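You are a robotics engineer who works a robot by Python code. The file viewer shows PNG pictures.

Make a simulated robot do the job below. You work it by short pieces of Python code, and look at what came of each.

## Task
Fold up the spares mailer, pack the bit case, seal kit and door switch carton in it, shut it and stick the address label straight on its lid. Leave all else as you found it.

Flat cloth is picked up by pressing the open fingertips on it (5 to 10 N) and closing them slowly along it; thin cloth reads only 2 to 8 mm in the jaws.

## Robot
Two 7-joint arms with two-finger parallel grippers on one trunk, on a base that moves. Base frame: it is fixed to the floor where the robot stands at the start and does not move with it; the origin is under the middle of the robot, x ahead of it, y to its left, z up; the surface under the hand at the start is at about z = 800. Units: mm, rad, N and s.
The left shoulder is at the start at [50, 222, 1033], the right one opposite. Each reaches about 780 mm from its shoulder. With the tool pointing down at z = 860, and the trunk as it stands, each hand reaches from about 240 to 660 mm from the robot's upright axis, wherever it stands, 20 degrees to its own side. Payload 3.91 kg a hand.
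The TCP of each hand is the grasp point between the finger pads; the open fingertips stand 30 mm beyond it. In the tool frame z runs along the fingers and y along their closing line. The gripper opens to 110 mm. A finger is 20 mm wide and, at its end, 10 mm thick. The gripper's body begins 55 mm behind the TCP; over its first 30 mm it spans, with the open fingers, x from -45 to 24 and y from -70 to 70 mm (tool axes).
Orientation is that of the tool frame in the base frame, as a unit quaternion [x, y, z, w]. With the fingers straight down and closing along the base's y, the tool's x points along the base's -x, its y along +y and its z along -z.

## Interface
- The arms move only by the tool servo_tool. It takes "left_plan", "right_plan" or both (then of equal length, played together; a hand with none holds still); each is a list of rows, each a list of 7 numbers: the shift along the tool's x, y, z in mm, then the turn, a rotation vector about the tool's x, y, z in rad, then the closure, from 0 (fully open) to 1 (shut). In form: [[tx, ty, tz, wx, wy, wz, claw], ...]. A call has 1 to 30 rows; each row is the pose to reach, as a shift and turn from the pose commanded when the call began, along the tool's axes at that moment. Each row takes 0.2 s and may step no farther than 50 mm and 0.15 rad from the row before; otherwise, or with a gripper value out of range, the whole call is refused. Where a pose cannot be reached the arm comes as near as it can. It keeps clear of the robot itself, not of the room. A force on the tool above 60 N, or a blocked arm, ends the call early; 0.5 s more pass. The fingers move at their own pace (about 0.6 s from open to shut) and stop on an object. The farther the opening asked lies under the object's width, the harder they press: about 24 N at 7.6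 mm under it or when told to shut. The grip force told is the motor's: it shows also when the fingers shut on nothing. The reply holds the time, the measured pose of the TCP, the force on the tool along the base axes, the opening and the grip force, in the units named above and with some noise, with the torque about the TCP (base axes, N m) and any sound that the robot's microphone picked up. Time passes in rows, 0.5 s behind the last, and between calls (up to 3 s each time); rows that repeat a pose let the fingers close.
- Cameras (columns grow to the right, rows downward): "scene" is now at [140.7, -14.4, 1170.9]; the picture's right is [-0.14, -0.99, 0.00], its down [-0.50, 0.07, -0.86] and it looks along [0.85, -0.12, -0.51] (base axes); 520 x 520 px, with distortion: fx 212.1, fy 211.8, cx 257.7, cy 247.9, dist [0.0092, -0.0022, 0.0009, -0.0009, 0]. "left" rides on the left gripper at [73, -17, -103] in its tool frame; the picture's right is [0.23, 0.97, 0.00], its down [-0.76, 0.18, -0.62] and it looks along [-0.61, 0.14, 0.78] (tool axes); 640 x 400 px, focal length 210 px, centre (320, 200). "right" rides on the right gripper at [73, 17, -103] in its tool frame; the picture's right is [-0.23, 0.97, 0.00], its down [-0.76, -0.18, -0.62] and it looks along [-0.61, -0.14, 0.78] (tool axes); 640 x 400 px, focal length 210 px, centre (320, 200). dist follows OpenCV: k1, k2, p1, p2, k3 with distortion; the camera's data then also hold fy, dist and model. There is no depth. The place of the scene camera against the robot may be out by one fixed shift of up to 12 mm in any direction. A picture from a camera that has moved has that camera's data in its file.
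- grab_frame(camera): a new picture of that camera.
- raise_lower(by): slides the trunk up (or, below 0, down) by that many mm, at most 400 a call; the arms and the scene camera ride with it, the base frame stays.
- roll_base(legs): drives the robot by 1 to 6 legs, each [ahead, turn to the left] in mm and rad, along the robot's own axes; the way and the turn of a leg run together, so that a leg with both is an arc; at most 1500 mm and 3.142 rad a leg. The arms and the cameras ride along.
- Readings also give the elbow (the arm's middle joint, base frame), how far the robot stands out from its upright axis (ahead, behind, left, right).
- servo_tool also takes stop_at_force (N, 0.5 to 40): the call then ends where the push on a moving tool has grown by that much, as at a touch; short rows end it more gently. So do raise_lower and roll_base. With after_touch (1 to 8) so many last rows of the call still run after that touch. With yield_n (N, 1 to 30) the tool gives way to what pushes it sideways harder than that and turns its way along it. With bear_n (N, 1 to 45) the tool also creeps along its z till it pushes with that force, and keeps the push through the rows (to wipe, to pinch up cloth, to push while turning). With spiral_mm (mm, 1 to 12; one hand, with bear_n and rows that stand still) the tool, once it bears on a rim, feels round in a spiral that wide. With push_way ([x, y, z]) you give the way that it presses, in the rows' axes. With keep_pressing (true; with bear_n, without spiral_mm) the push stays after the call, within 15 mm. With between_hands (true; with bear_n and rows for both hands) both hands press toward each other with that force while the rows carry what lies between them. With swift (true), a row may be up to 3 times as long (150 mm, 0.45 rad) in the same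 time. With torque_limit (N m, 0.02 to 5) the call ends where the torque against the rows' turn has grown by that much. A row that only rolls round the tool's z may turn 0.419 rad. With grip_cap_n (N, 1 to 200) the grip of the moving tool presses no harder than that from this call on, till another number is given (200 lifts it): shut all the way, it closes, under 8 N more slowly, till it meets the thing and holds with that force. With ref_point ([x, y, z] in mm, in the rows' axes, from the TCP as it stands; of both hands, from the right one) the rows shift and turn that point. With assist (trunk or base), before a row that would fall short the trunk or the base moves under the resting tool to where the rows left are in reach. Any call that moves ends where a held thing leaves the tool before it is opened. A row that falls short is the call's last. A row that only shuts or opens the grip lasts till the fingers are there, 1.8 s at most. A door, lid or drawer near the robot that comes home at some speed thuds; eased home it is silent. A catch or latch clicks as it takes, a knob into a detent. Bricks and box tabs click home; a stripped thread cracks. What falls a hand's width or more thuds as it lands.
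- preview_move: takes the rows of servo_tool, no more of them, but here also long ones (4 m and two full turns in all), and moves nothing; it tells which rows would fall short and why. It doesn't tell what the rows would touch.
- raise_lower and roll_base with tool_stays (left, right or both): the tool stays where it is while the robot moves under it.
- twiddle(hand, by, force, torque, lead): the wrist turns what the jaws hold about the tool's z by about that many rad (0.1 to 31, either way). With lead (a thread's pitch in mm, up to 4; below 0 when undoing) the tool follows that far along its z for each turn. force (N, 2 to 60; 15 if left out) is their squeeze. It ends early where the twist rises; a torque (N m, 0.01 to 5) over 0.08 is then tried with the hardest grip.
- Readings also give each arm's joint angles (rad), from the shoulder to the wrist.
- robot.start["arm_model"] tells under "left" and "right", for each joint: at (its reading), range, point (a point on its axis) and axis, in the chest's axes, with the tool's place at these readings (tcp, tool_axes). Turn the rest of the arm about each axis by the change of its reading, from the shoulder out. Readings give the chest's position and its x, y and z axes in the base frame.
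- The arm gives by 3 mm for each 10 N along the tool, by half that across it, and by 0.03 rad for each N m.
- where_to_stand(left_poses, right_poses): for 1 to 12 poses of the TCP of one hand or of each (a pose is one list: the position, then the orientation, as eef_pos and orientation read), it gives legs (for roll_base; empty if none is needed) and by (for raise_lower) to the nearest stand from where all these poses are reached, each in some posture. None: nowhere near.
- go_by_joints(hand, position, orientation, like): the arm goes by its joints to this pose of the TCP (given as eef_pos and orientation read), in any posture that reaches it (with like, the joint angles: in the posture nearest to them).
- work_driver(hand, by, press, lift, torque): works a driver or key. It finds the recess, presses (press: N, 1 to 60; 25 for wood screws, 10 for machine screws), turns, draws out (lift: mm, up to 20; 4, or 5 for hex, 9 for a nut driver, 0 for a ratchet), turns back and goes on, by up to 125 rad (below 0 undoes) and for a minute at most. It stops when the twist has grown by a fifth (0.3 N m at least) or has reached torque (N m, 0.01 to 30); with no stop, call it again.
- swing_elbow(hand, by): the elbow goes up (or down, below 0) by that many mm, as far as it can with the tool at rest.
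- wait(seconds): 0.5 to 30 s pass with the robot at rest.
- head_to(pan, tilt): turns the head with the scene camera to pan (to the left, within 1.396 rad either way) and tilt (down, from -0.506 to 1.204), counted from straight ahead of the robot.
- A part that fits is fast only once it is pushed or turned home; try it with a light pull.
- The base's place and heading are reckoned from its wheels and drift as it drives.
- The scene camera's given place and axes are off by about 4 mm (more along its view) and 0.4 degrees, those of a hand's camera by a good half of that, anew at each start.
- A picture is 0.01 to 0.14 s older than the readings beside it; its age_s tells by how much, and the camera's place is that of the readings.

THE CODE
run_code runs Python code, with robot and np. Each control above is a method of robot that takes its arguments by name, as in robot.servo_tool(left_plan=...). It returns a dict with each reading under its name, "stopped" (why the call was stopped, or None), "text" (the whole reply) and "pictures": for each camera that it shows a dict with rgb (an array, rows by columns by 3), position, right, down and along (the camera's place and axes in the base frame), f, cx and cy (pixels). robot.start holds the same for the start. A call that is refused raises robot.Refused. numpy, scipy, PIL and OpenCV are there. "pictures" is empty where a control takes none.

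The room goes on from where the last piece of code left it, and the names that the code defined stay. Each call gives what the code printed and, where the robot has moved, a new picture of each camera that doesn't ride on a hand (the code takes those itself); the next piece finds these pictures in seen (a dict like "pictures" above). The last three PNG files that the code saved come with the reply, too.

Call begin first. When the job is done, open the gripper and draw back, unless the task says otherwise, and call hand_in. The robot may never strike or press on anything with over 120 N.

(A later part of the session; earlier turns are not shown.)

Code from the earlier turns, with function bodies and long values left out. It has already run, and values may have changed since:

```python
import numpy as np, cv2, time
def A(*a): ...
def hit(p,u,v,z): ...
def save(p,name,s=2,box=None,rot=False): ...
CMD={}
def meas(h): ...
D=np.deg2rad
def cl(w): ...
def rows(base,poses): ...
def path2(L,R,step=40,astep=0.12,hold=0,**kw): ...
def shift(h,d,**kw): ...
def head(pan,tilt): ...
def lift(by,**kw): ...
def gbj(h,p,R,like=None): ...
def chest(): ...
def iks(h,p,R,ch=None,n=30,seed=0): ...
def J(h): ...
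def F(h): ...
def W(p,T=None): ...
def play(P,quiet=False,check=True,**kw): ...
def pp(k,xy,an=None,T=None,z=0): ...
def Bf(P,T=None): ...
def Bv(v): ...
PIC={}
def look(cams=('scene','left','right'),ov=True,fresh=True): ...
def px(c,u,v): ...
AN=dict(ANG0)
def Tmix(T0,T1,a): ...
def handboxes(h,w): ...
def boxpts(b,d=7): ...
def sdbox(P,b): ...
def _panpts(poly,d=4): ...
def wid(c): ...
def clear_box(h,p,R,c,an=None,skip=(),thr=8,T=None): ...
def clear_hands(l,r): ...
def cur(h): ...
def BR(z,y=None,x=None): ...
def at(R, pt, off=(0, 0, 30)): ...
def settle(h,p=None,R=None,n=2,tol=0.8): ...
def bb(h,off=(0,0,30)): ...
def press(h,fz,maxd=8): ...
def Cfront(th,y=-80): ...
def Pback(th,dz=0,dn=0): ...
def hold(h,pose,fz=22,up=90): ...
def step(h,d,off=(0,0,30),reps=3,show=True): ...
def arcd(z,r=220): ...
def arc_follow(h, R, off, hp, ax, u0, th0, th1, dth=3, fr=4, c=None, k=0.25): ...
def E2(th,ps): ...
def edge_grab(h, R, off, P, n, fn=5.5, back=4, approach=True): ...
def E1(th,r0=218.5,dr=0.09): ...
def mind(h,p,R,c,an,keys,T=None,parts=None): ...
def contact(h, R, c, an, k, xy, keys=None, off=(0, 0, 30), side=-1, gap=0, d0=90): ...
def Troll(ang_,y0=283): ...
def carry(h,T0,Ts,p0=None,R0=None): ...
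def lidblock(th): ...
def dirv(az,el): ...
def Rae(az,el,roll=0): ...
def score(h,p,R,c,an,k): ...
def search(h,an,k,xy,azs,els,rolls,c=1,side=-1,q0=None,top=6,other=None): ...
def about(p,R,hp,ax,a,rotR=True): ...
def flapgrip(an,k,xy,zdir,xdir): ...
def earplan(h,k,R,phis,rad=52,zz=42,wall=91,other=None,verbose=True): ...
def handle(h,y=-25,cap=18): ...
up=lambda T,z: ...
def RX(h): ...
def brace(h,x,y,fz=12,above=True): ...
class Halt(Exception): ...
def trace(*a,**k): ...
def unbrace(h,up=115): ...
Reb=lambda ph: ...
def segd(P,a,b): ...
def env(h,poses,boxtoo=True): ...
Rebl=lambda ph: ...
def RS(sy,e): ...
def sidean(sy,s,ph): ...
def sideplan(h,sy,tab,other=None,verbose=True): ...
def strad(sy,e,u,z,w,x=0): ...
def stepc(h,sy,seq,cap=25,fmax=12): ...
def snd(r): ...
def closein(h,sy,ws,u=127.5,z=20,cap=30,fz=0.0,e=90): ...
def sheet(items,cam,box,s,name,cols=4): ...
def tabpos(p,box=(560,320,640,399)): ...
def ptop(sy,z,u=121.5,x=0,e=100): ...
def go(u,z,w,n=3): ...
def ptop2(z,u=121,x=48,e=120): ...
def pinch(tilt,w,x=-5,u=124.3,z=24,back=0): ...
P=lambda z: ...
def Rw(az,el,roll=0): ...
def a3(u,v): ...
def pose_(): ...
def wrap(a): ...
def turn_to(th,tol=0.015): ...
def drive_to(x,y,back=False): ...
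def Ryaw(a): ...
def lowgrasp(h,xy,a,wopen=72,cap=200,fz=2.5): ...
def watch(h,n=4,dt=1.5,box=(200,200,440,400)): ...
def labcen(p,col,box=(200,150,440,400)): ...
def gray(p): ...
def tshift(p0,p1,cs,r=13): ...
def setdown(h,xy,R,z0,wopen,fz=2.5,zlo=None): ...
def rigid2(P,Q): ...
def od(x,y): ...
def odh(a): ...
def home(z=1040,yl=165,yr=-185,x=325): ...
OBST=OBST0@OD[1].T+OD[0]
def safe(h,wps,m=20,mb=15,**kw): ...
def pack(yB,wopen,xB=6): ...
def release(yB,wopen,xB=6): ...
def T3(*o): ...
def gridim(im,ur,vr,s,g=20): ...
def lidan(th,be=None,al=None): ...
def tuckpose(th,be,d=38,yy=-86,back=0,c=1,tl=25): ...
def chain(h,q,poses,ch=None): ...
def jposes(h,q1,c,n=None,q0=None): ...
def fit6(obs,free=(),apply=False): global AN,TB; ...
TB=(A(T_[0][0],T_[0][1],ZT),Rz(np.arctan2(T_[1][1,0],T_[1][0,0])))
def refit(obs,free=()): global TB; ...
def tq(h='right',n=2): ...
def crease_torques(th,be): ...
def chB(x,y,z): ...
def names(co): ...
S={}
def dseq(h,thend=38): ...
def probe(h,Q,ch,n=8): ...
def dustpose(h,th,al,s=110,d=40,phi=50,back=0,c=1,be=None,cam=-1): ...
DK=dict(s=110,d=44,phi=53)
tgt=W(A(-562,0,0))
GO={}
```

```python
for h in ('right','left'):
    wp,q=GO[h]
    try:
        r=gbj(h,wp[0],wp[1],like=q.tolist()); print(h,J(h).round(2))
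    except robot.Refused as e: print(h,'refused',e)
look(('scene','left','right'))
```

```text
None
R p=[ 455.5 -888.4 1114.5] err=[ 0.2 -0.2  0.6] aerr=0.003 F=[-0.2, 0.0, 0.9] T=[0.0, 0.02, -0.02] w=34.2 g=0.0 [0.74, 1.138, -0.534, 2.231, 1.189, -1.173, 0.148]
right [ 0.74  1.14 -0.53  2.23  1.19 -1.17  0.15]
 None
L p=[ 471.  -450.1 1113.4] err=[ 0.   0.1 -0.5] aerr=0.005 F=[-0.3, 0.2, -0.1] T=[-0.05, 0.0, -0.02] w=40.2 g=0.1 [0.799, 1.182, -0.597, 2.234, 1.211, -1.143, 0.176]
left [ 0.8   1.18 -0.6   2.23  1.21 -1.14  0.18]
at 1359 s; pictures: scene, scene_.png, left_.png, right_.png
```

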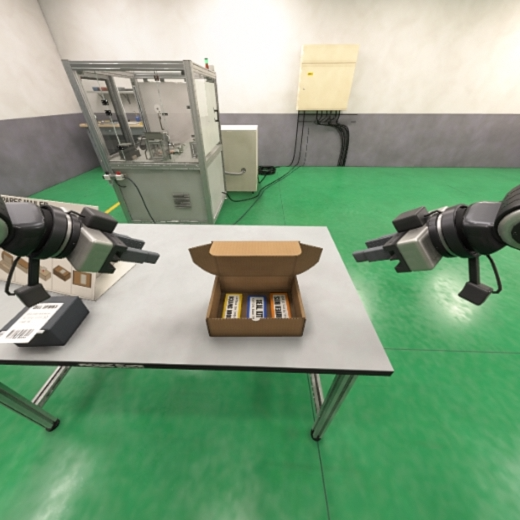

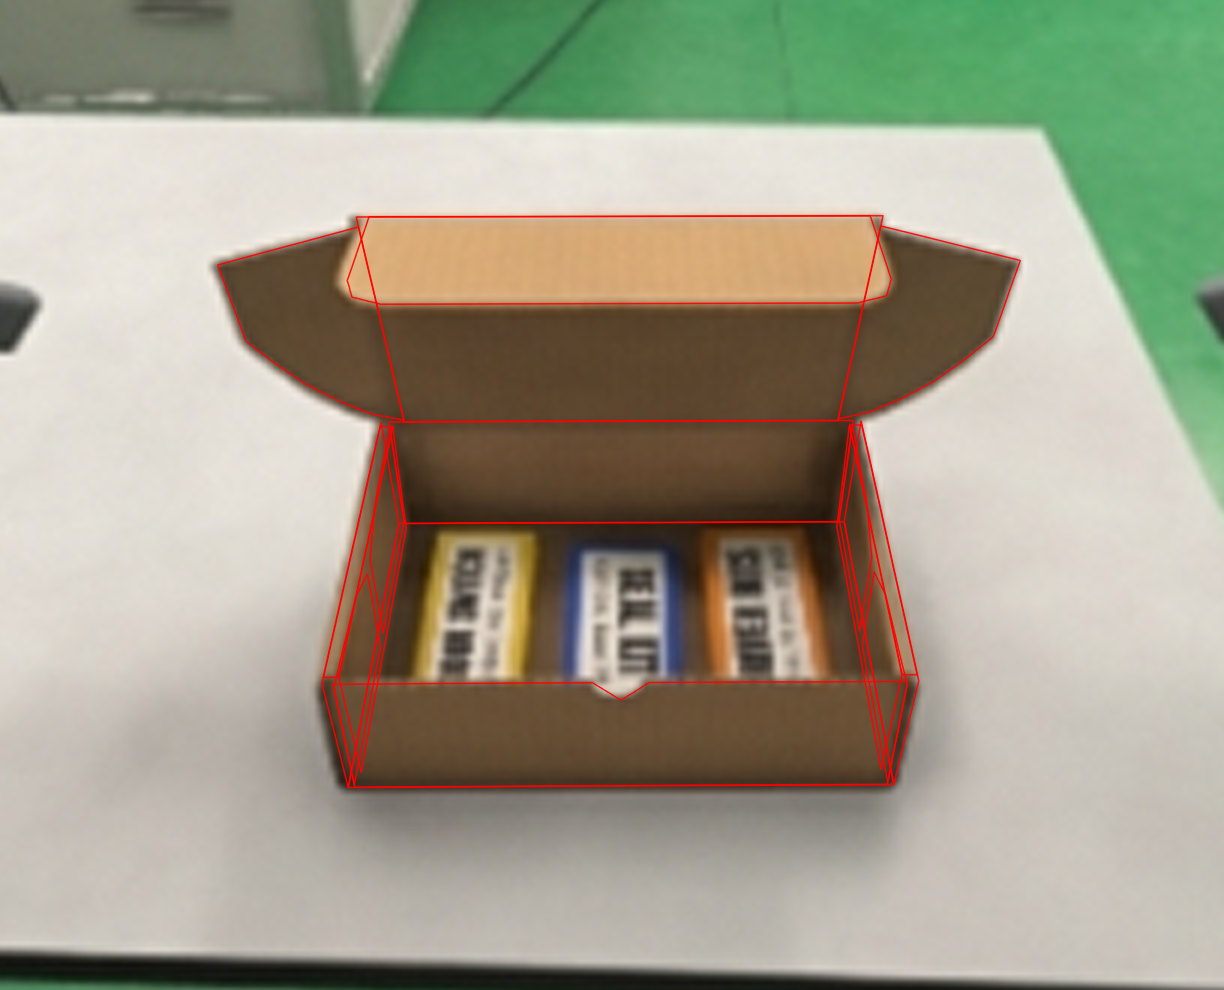

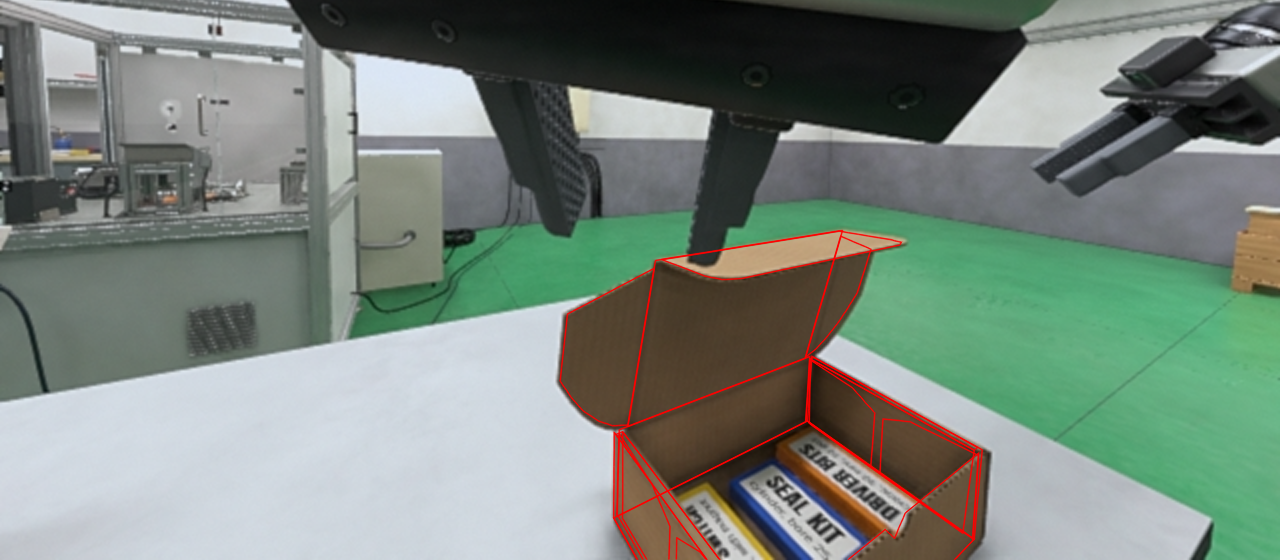

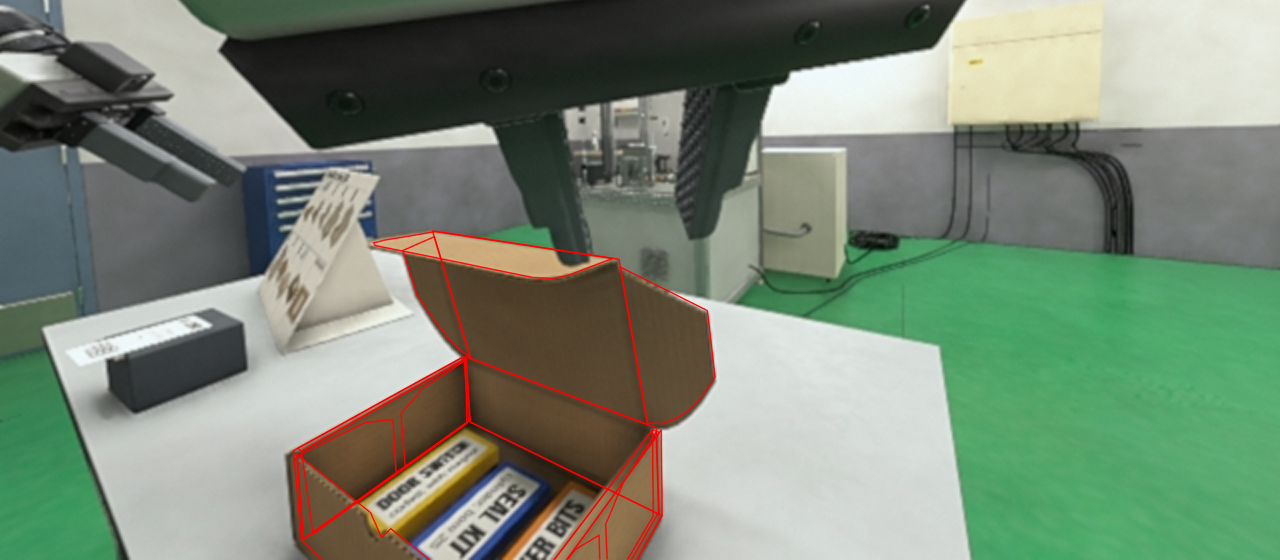

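```python
def dpath(h,w=36):
    return [dustpose(h,77,a,back=60+2.2*a,c=cl(w),**DK) for a in (40,30,20,10,0)]
L_=dpath('left'); R_=dpath('right')
print(env('left',L_+dseq('left',40)),env('right',R_+dseq('right',40)))
full={h:dpath(h)+dseq(h,40)[2:] for h in ('left','right')}
print(len(full['left']))
r=robot.preview_move(left_plan=rows(CMD['left'],full['left']),right_plan=rows(CMD['right'],full['right'])); print(r['text'])
```

```text
((177, 4, 'hand'), (106, 19, 'forearm-box')) ((535, 29, 'hand'), (105, 19, 'forearm-box'))
28
every row is in reach
at 1359 s; pictures: scene
```

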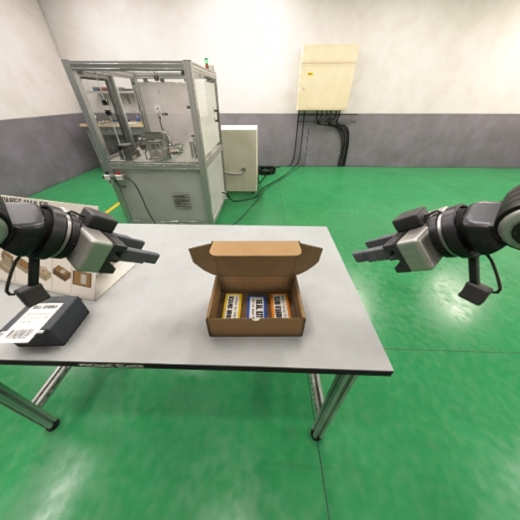

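```python
r=path2(L_,R_,quiet=True); print(r['stopped'])
settle('left'); settle('right')
look(('left','right'))
```

```text
None
at 1364 s; pictures: scene, left_.png, right_.png
```

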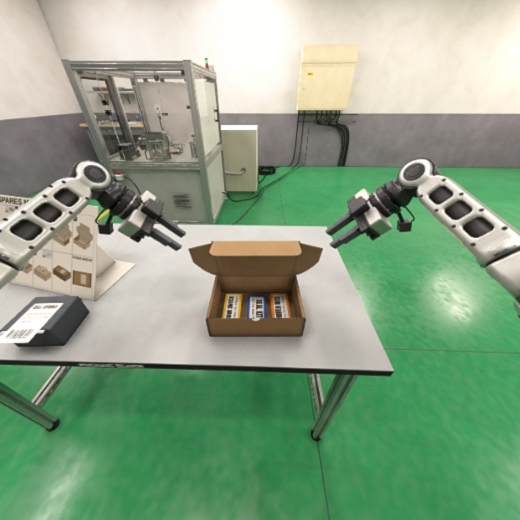

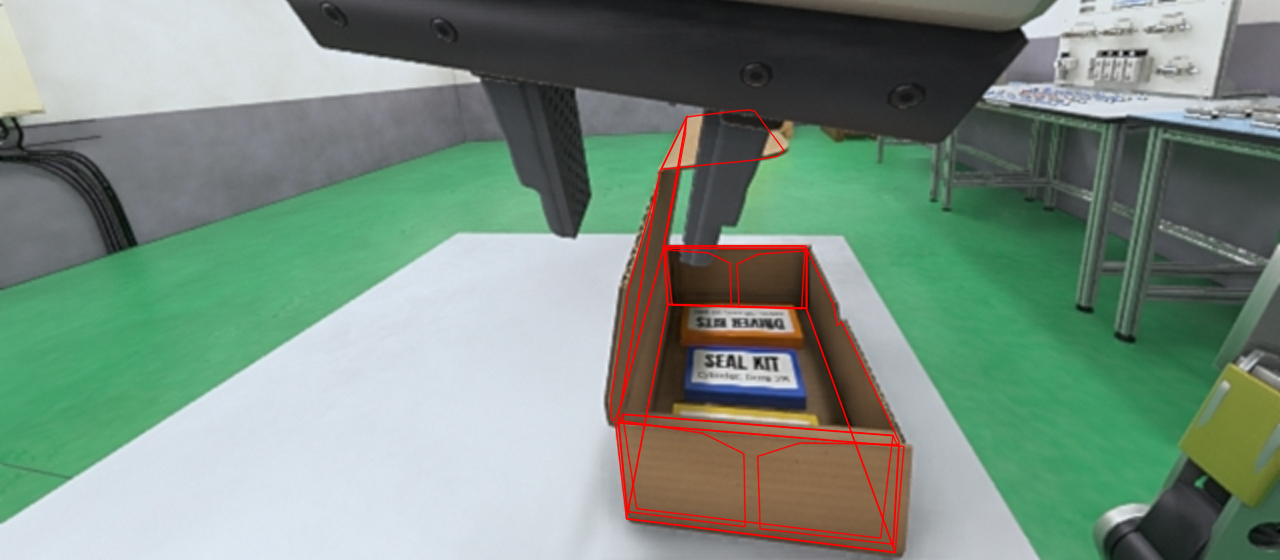

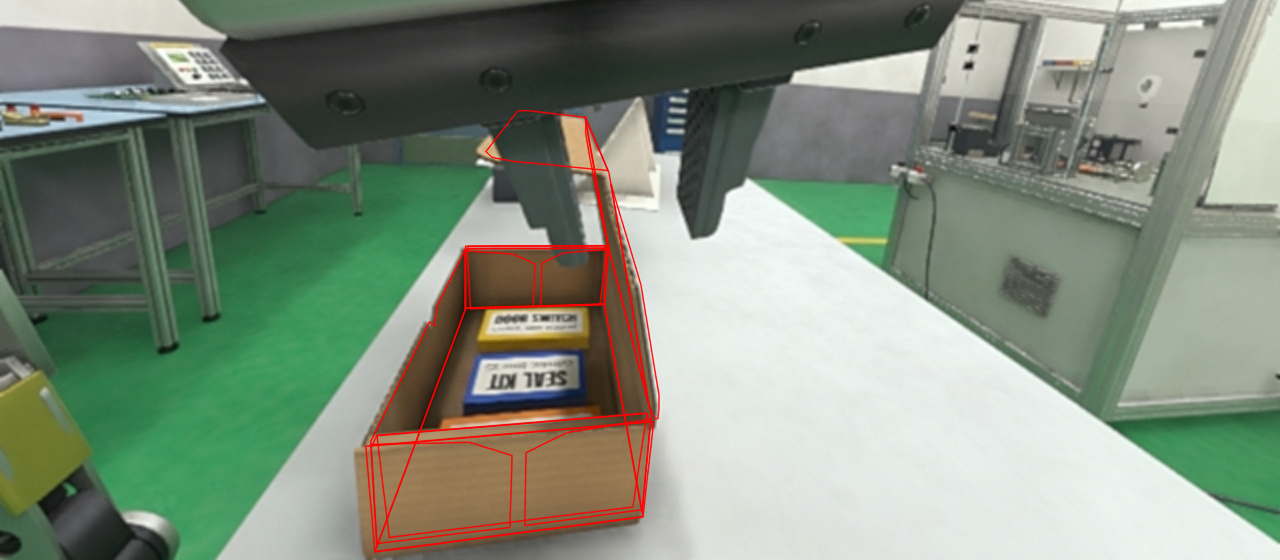

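```python
def onB(c,u,v,ax,val):
    pic,uu,vv=px(c,u,v)
    P0=hit(pic,uu,vv,700.); o=pic['position']
    a=Bf(o); b=Bf(P0); t=(val-a[ax])/(b[ax]-a[ax]); return (a+t*(b-a)).round(1)
for nm,c,u,v,val in [('bb','left',627,520,127),('bf','left',906,555,127),('tb','left',617,421,128),('tf','left',911,446,128),('lidtop','left',686,117,113.5),('fartf','left',810,246,-120),('farlid','left',660,170,-113.5),
  ('bb','right',641,521,-127),('bf','right',363,557,-127),('tb','right',652,422,-128),('tf','right',355,449,-128),('lidtop','right',583,118,-113.5),('fartf','right',463,248,120)]:
    print(nm,c,onB(c,u,v,1,val))
print(Bf(pp('lid',(314.5,113.5))).round(1),Bf(pp('lid',(157.5,113.5))).round(1))
save(PIC['left'],'a.png',s=4,box=(300,100,440,330)) if False else None
from PIL import Image
def crop(c,box,s=3,name=None):
    im=Image.fromarray(PIC[c]['rgb']); 
    if c!='scene': im=im.rotate(180)
    x0,y0,x1,y1=[b/2 for b in box]
    im=im.resize((int((x1-x0)*2*s),int((y1-y0)*2*s)),Image.BICUBIC,box=(x0,y0,x1,y1))
    if name: im.save(name)
    return im
a=crop('left',(580,90,930,560),2); b=crop('right',(340,90,690,560),2)
im=Image.new('RGB',(a.width+b.width,a.height)); im.paste(a,(0,0)); im.paste(b,(a.width,0)); im.save('c.png')
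```

```text
bb left [ 78.7 127.    3.6]
bf left [-84.9 127.    3.9]
tb left [ 77.9 128.   81.2]
tf left [-82.7 128.   80.6]
lidtop left [ 27.7 113.5 260.6]
fartf left [ -83.  -120.    80.2]
farlid left [  75.9 -113.5  173.5]
bb right [  78.6 -127.     1.2]
bf right [ -84.9 -127.     1.9]
tb right [  78.6 -128.    79.6]
tf right [ -84.  -128.    78.7]
lidtop right [  28.1 -113.5  260.9]
fartf right [-80.9 120.   77.9]
[ 43.5 113.5 231.9] [ 79.3 113.5  79. ]
at 1364 s; pictures: c.png
```

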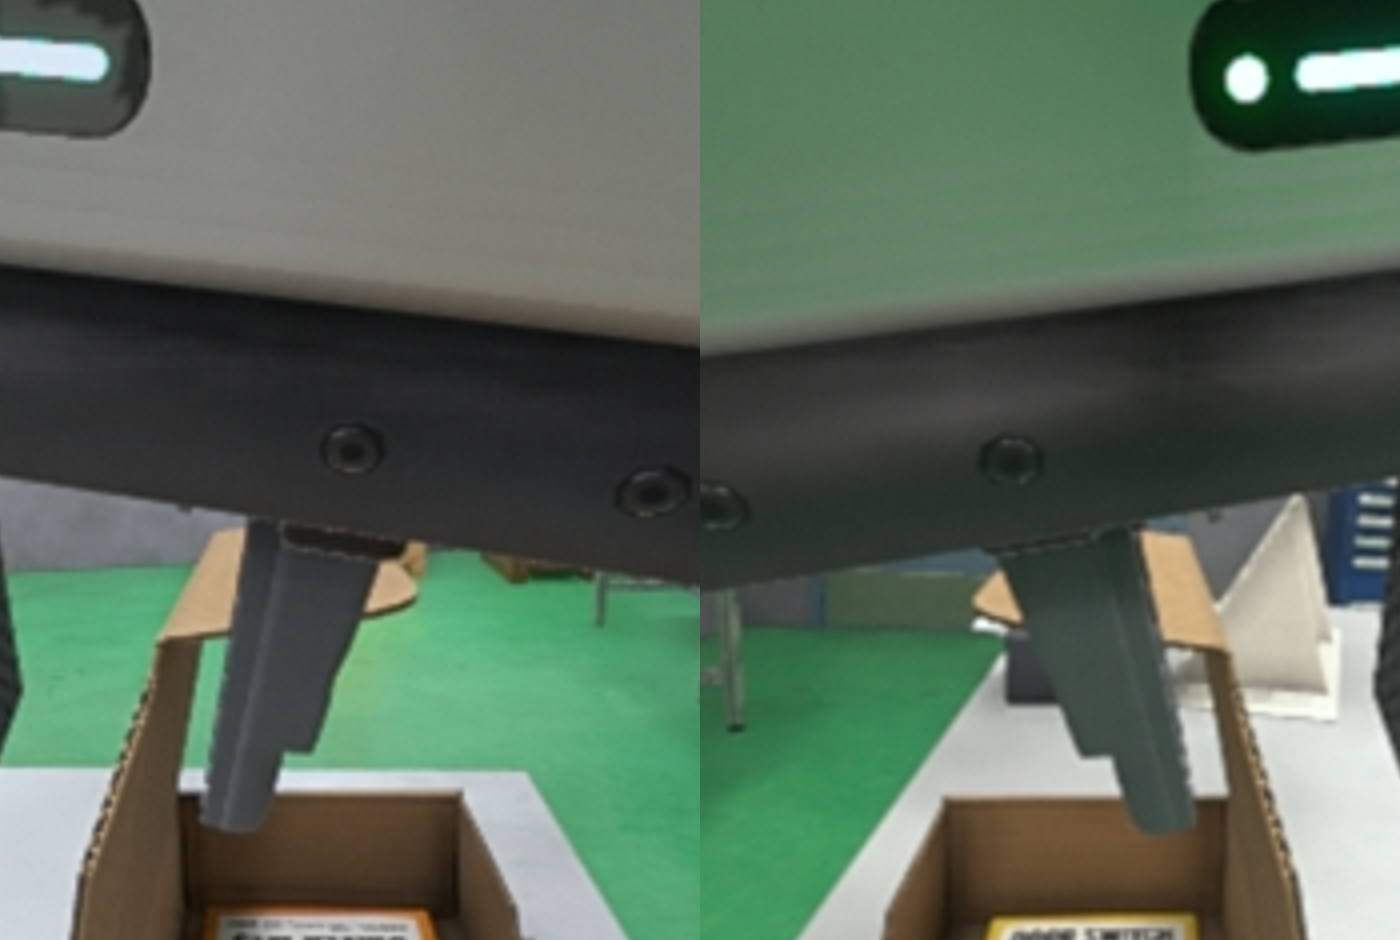

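```python
TB=(TB[0]+Bv(A(-2.7,0,0)),TB[1]); AN.update(lidan(78,73,0))
TH0=78
def dd(th,al,w=None,back=0):
    c=1 if w is None else cl(w)
    return dustpose('left',th,al,back=back,c=c,**DK),dustpose('right',th,al,back=back,c=c,**DK)
l,r_=dd(TH0,0,30)
r=path2([l],[r_],step=15,quiet=True,stop_at_force=5); print(r['stopped'])
if r['stopped']: raise Halt('x')
settle('left'); settle('right')
F0={h:F(h).copy() for h in ('left','right')}; print(F0)
look(('left','right'),ov=False)
lc,rc=cur('left'),cur('right')
r=play({'left':[(lc[0],lc[1],cl(w)) for w in (20,12,8,8)]+[(lc[0],lc[1],1)]*4,'right':[(rc[0],rc[1],cl(w)) for w in (20,12,8,8)]+[(rc[0],rc[1],1)]*4})
```

```text
None
{'left': array([-0.5, -0.1,  0. ]), 'right': array([-0.2, -0.6,  0.5])}
L p=[ 623.5 -497.9 1010.1] err=[ 1.4  1.3 -0.3] aerr=0.003 F=[-1.8, 0.9, 0.6] T=[-0.03, 0.05, -0.03] w=2.3 g=23.7
R p=[ 609.4 -849.2 1010.5] err=[-0.2  0.9  0.1] aerr=0.004 F=[-0.7, 0.0, 0.2] T=[-0.03, 0.03, -0.04] w=2.1 g=23.7
at 1372 s; pictures: scene, left_.png, right_.png
```

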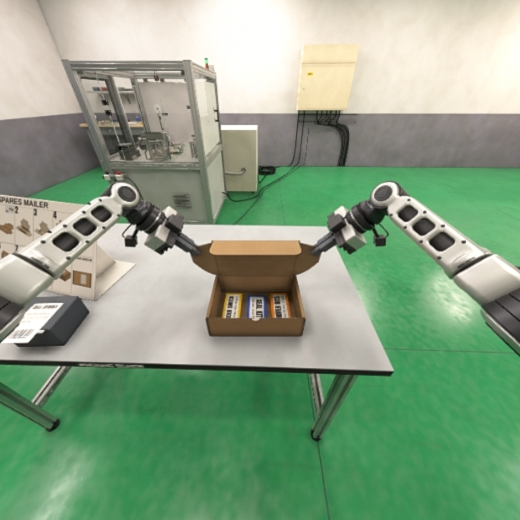

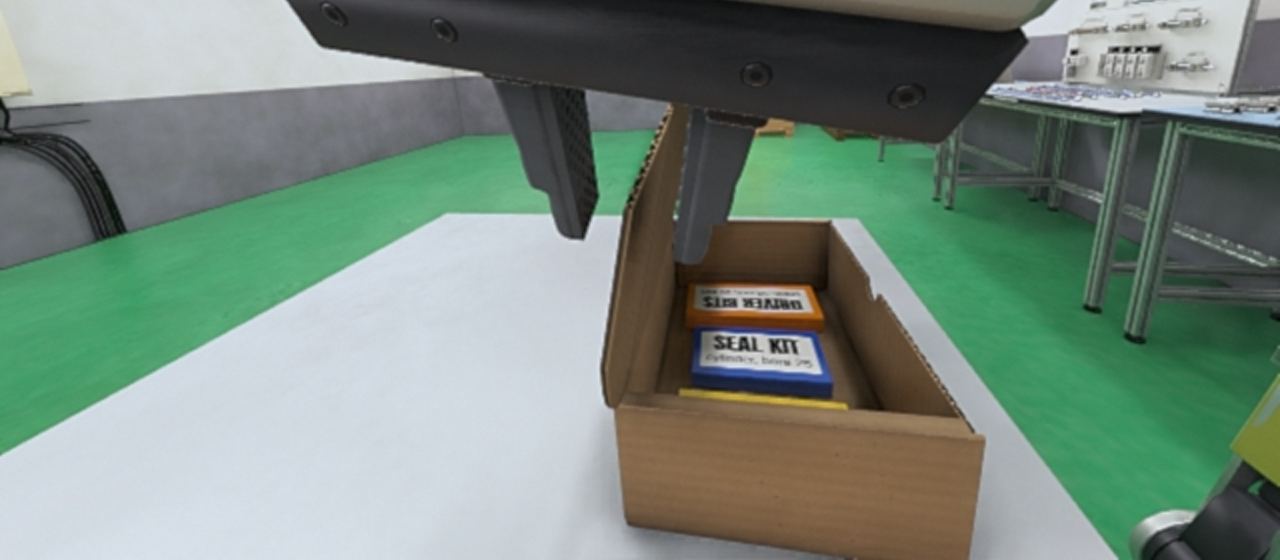

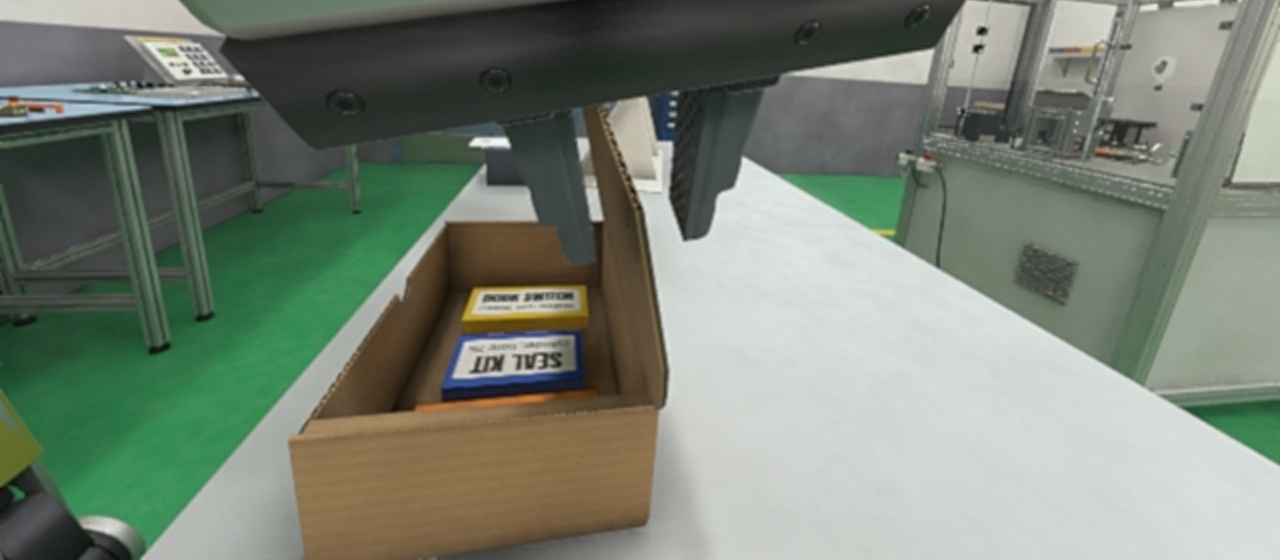

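```python
def both(seq,fmax=14,**kw):
    r=play({'left':[x[0] for x in seq]+[seq[-1][0]]*2,'right':[x[1] for x in seq]+[seq[-1][1]]*2},quiet=True,**kw)
    fl,fr=TB[1].T@F('left'),TB[1].T@F('right')
    print('FL',fl.round(1),'FR',fr.round(1),'T',S['left_wrist_torque'],S['right_wrist_torque'],'w',S['left_width'],S['right_width'],r['stopped'],snd(r))
    if r['stopped'] or max(np.linalg.norm(fl),np.linalg.norm(fr))>fmax: raise Halt('force')
    return r
for a0 in (0,16,32):
    both([dd(TH0,a) for a in (a0+4,a0+8,a0+12,a0+16)])
AN.update(lidan(TH0,73,48))
look(('scene','left','right'))
```

```text
FL [0.3 1.5 2. ] FR [ 0.4 -2.1 -0.6] T [-0.03, -0.05, -0.06] [-0.16, -0.06, -0.07] w 2.3 2.1 None []
FL [-0.5  2.7 -0.6] FR [ 0.4 -3.   0. ] T [-0.15, -0.05, -0.06] [-0.15, 0.07, -0.03] w 2.3 2.1 None []
FL [-0.5  2.3  0.6] FR [-1.  -1.9  1.7] T [-0.04, 0.0, -0.02] [-0.13, 0.02, 0.03] w 2.3 2.1 None []
at 1377 s; pictures: scene, scene_.png, left_.png, right_.png
```

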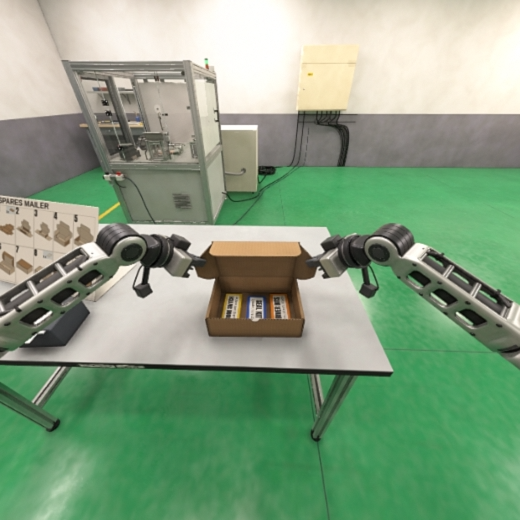

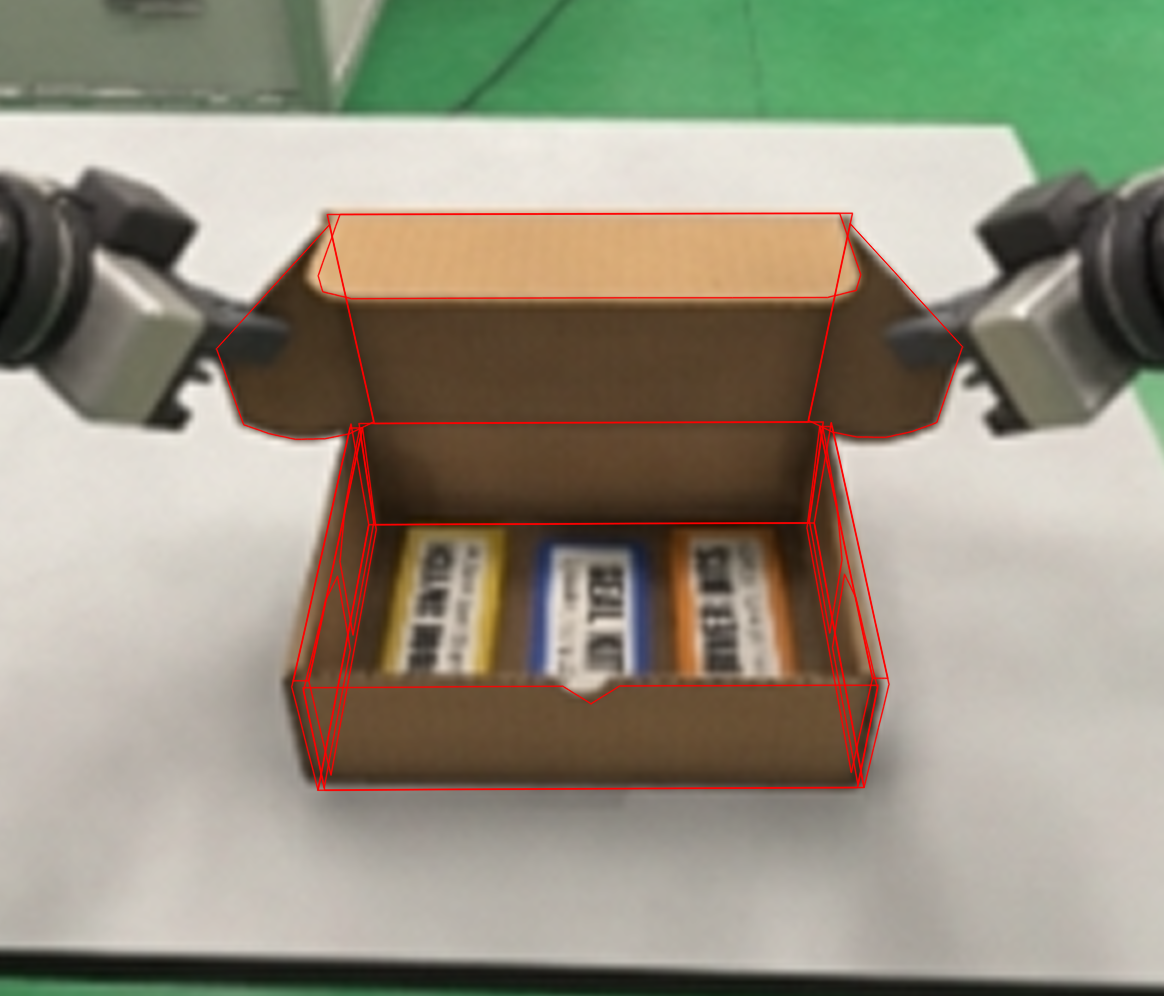

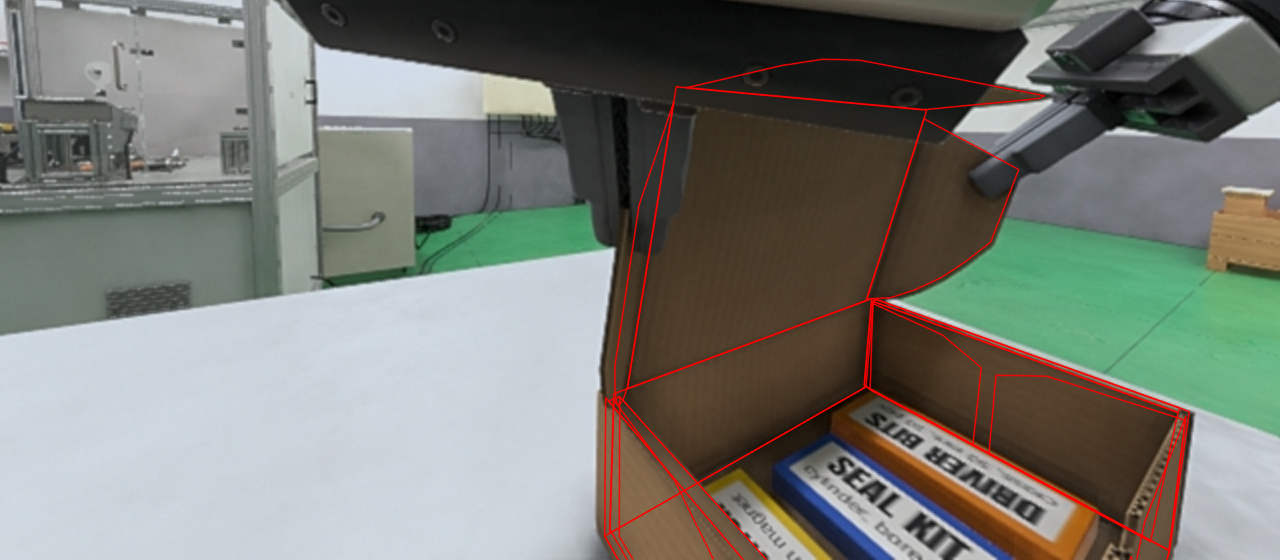

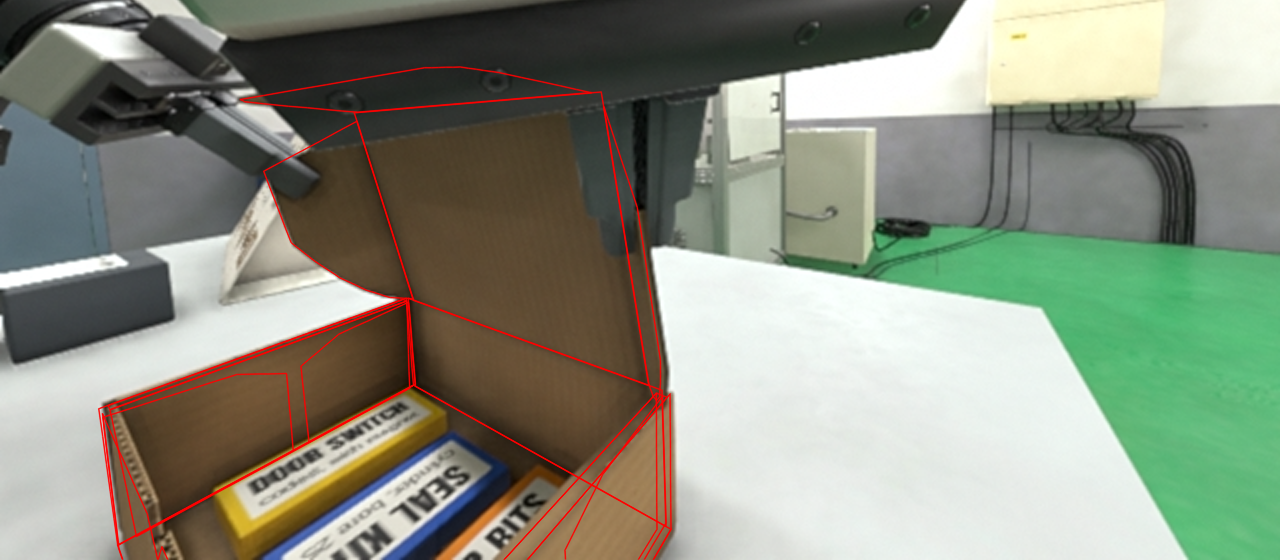

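```python
for seq in ((52,56,60,64),(68,72,76,80),(84,88,91,94)):
    both([dd(TH0,a) for a in seq])
AN.update(lidan(TH0,73,94))
look(('scene','left','right'),ov=False)
```

```text
FL [0.1 2.5 0.2] FR [-0.3 -2.6  0.2] T [0.01, 0.12, 0.05] [0.02, -0.04, 0.02] w 2.3 2.1 None []
FL [ 0.   2.6 -0.2] FR [ 0.4 -2.4  1.5] T [-0.03, -0.04, 0.06] [-0.08, -0.09, -0.07] w 2.3 2.1 None []
FL [-0.3  4.1  0.2] FR [-0.4 -3.8  0.1] T [-0.02, 0.03, 0.15] [-0.06, 0.03, -0.16] w 2.3 2.1 None []
at 1381 s; pictures: scene, scene_.png, left_.png, right_.png
```

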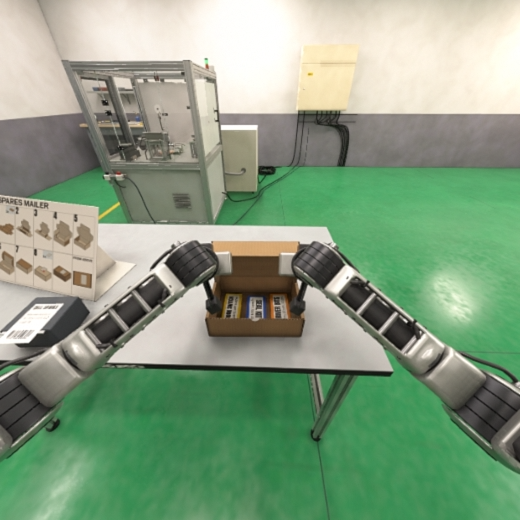

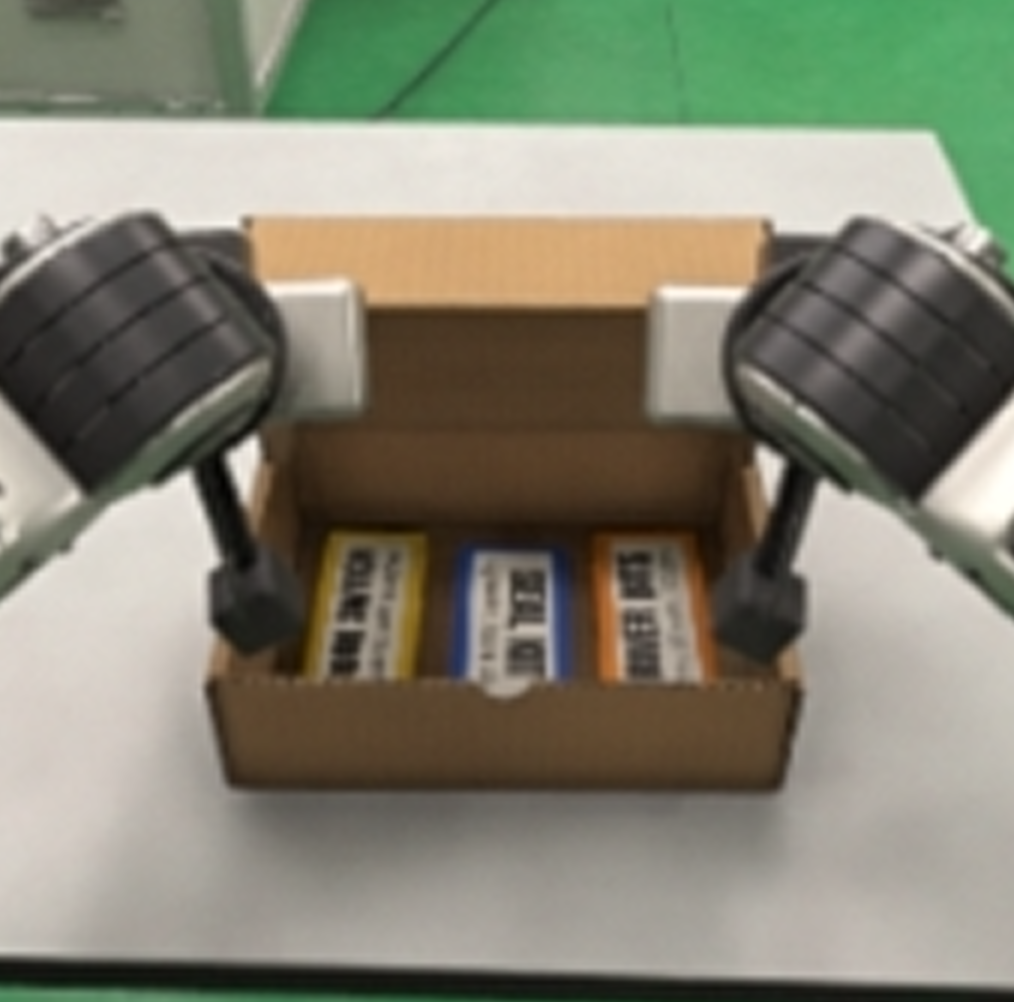

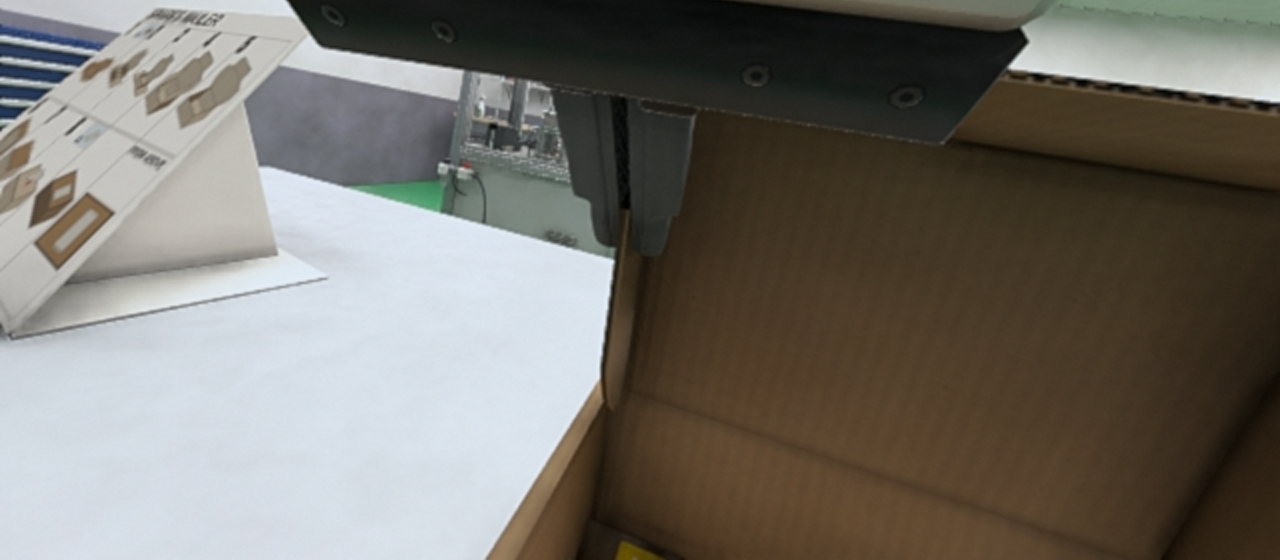

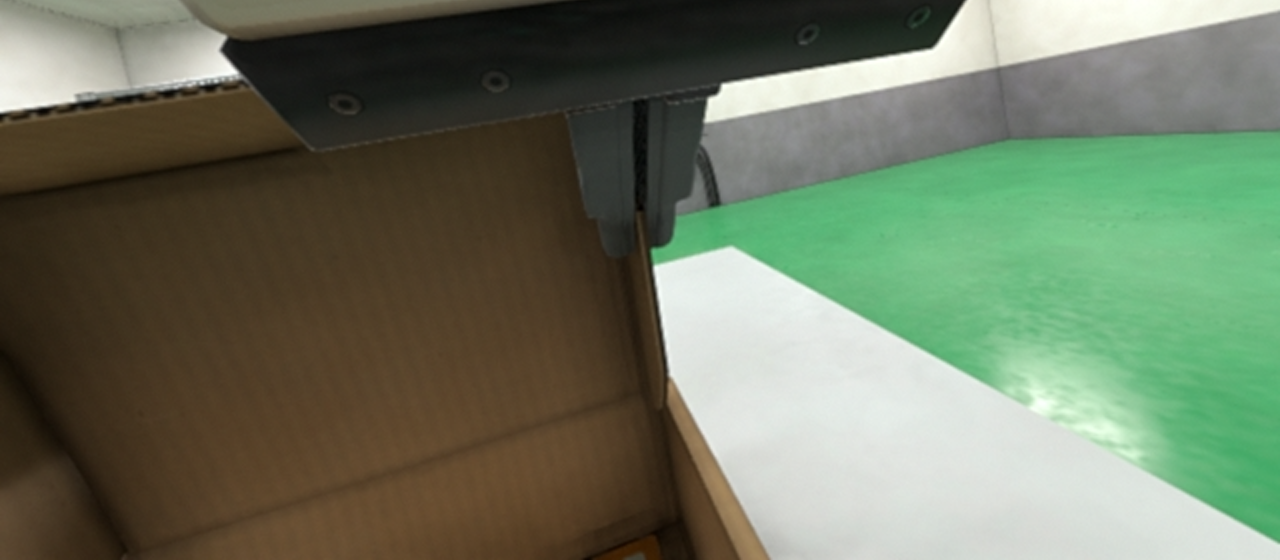

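```python
for seq in ((76,74,72,70),(68,66,64),(62,60,58)):
    both([dd(t,94) for t in seq],fmax=12)
AN.update(lidan(58,73,94))
look(('left','right'),ov=True)
```

```text
FL [0.5 3.  0.6] FR [-0.3 -3.   1.8] T [-0.06, -0.13, 0.1] [-0.08, -0.15, -0.15] w 2.3 2.1 None []
FL [0.7 4.1 0.5] FR [ 0.1 -4.1  0.5] T [-0.04, -0.07, 0.12] [-0.06, -0.07, -0.22] w 2.3 2.1 None []
FL [-0.4  3.9  0.4] FR [ 0.7 -2.8  0.9] T [-0.1, 0.0, 0.11] [-0.03, 0.04, -0.12] w 2.3 2.1 None []
at 1385 s; pictures: scene, left_.png, right_.png
```

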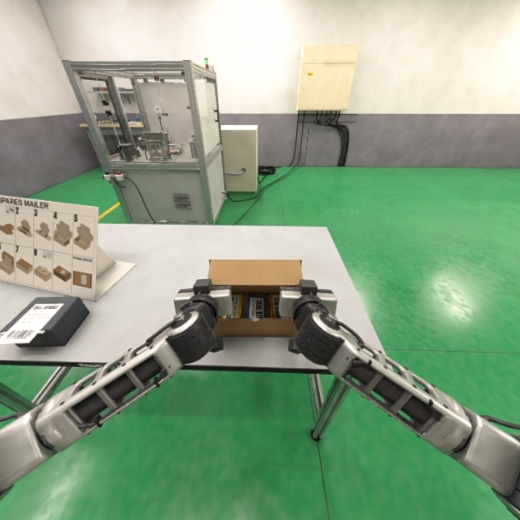

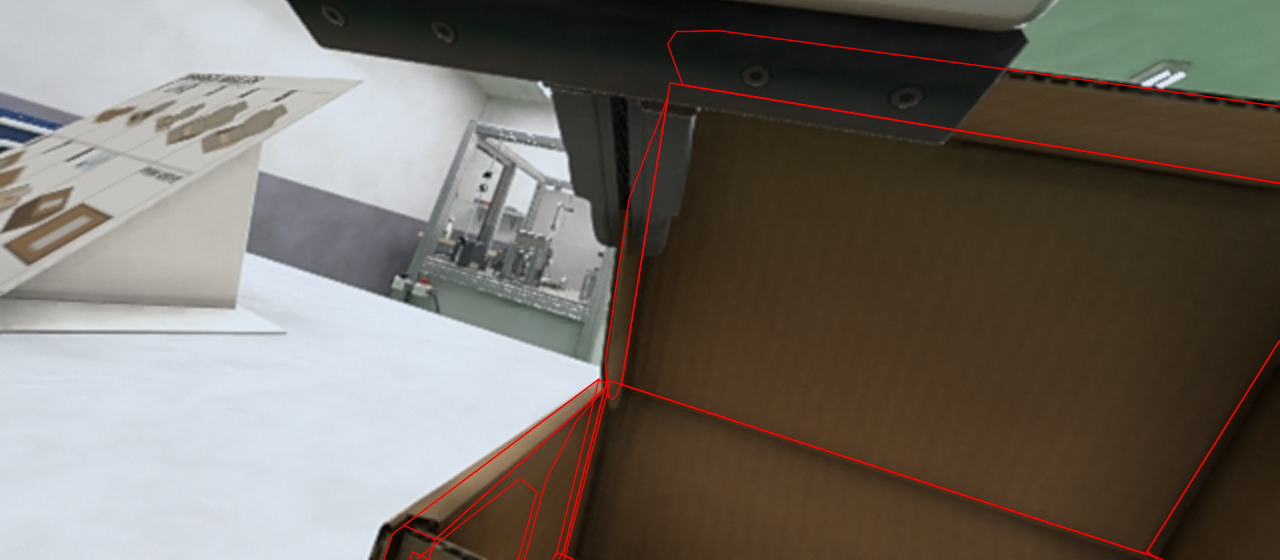

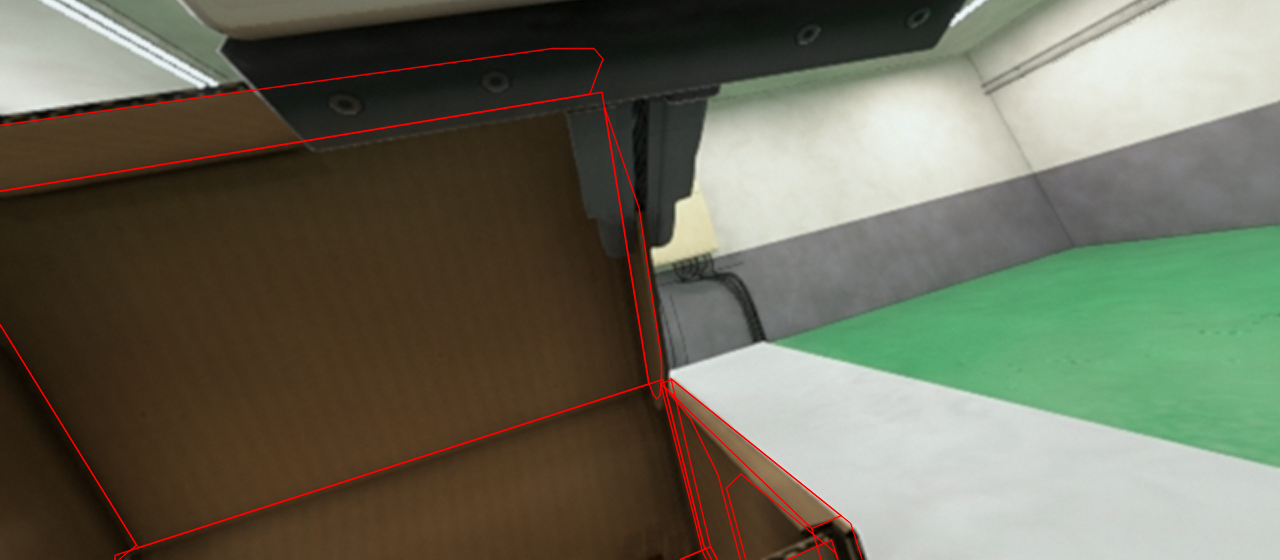

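```python
for seq in ((56,54,52,50),(48,46,44),(42,41)):
    both([dd(t,94) for t in seq],fmax=12)
both([dd(41,92),dd(41,90)],fmax=12)
AN.update(lidan(41,73,90))
look(('scene','left','right'),ov=False)
```

```text
FL [0.8 2.7 2.2] FR [-1.2 -3.4  1.6] T [-0.06, -0.26, 0.05] [-0.11, 0.03, -0.18] w 2.3 2.1 None []
FL [0.5 1.5 1.3] FR [ 1.5 -1.6  0.5] T [-0.14, -0.11, -0.04] [-0.1, -0.17, -0.16] w 2.3 2.1 None []
FL [-1.7  2.6  2.2] FR [ 1.7 -0.2  1.4] T [-0.12, -0.14, -0.02] [-0.16, -0.13, -0.17] w 2.3 2.1 None []
FL [-1.9  2.9  2.6] FR [ 1.6 -1.4  0.3] T [-0.19, -0.03, -0.02] [-0.05, -0.15, -0.24] w 2.4 2.1 None []
at 1390 s; pictures: scene, scene_.png, left_.png, right_.png
```

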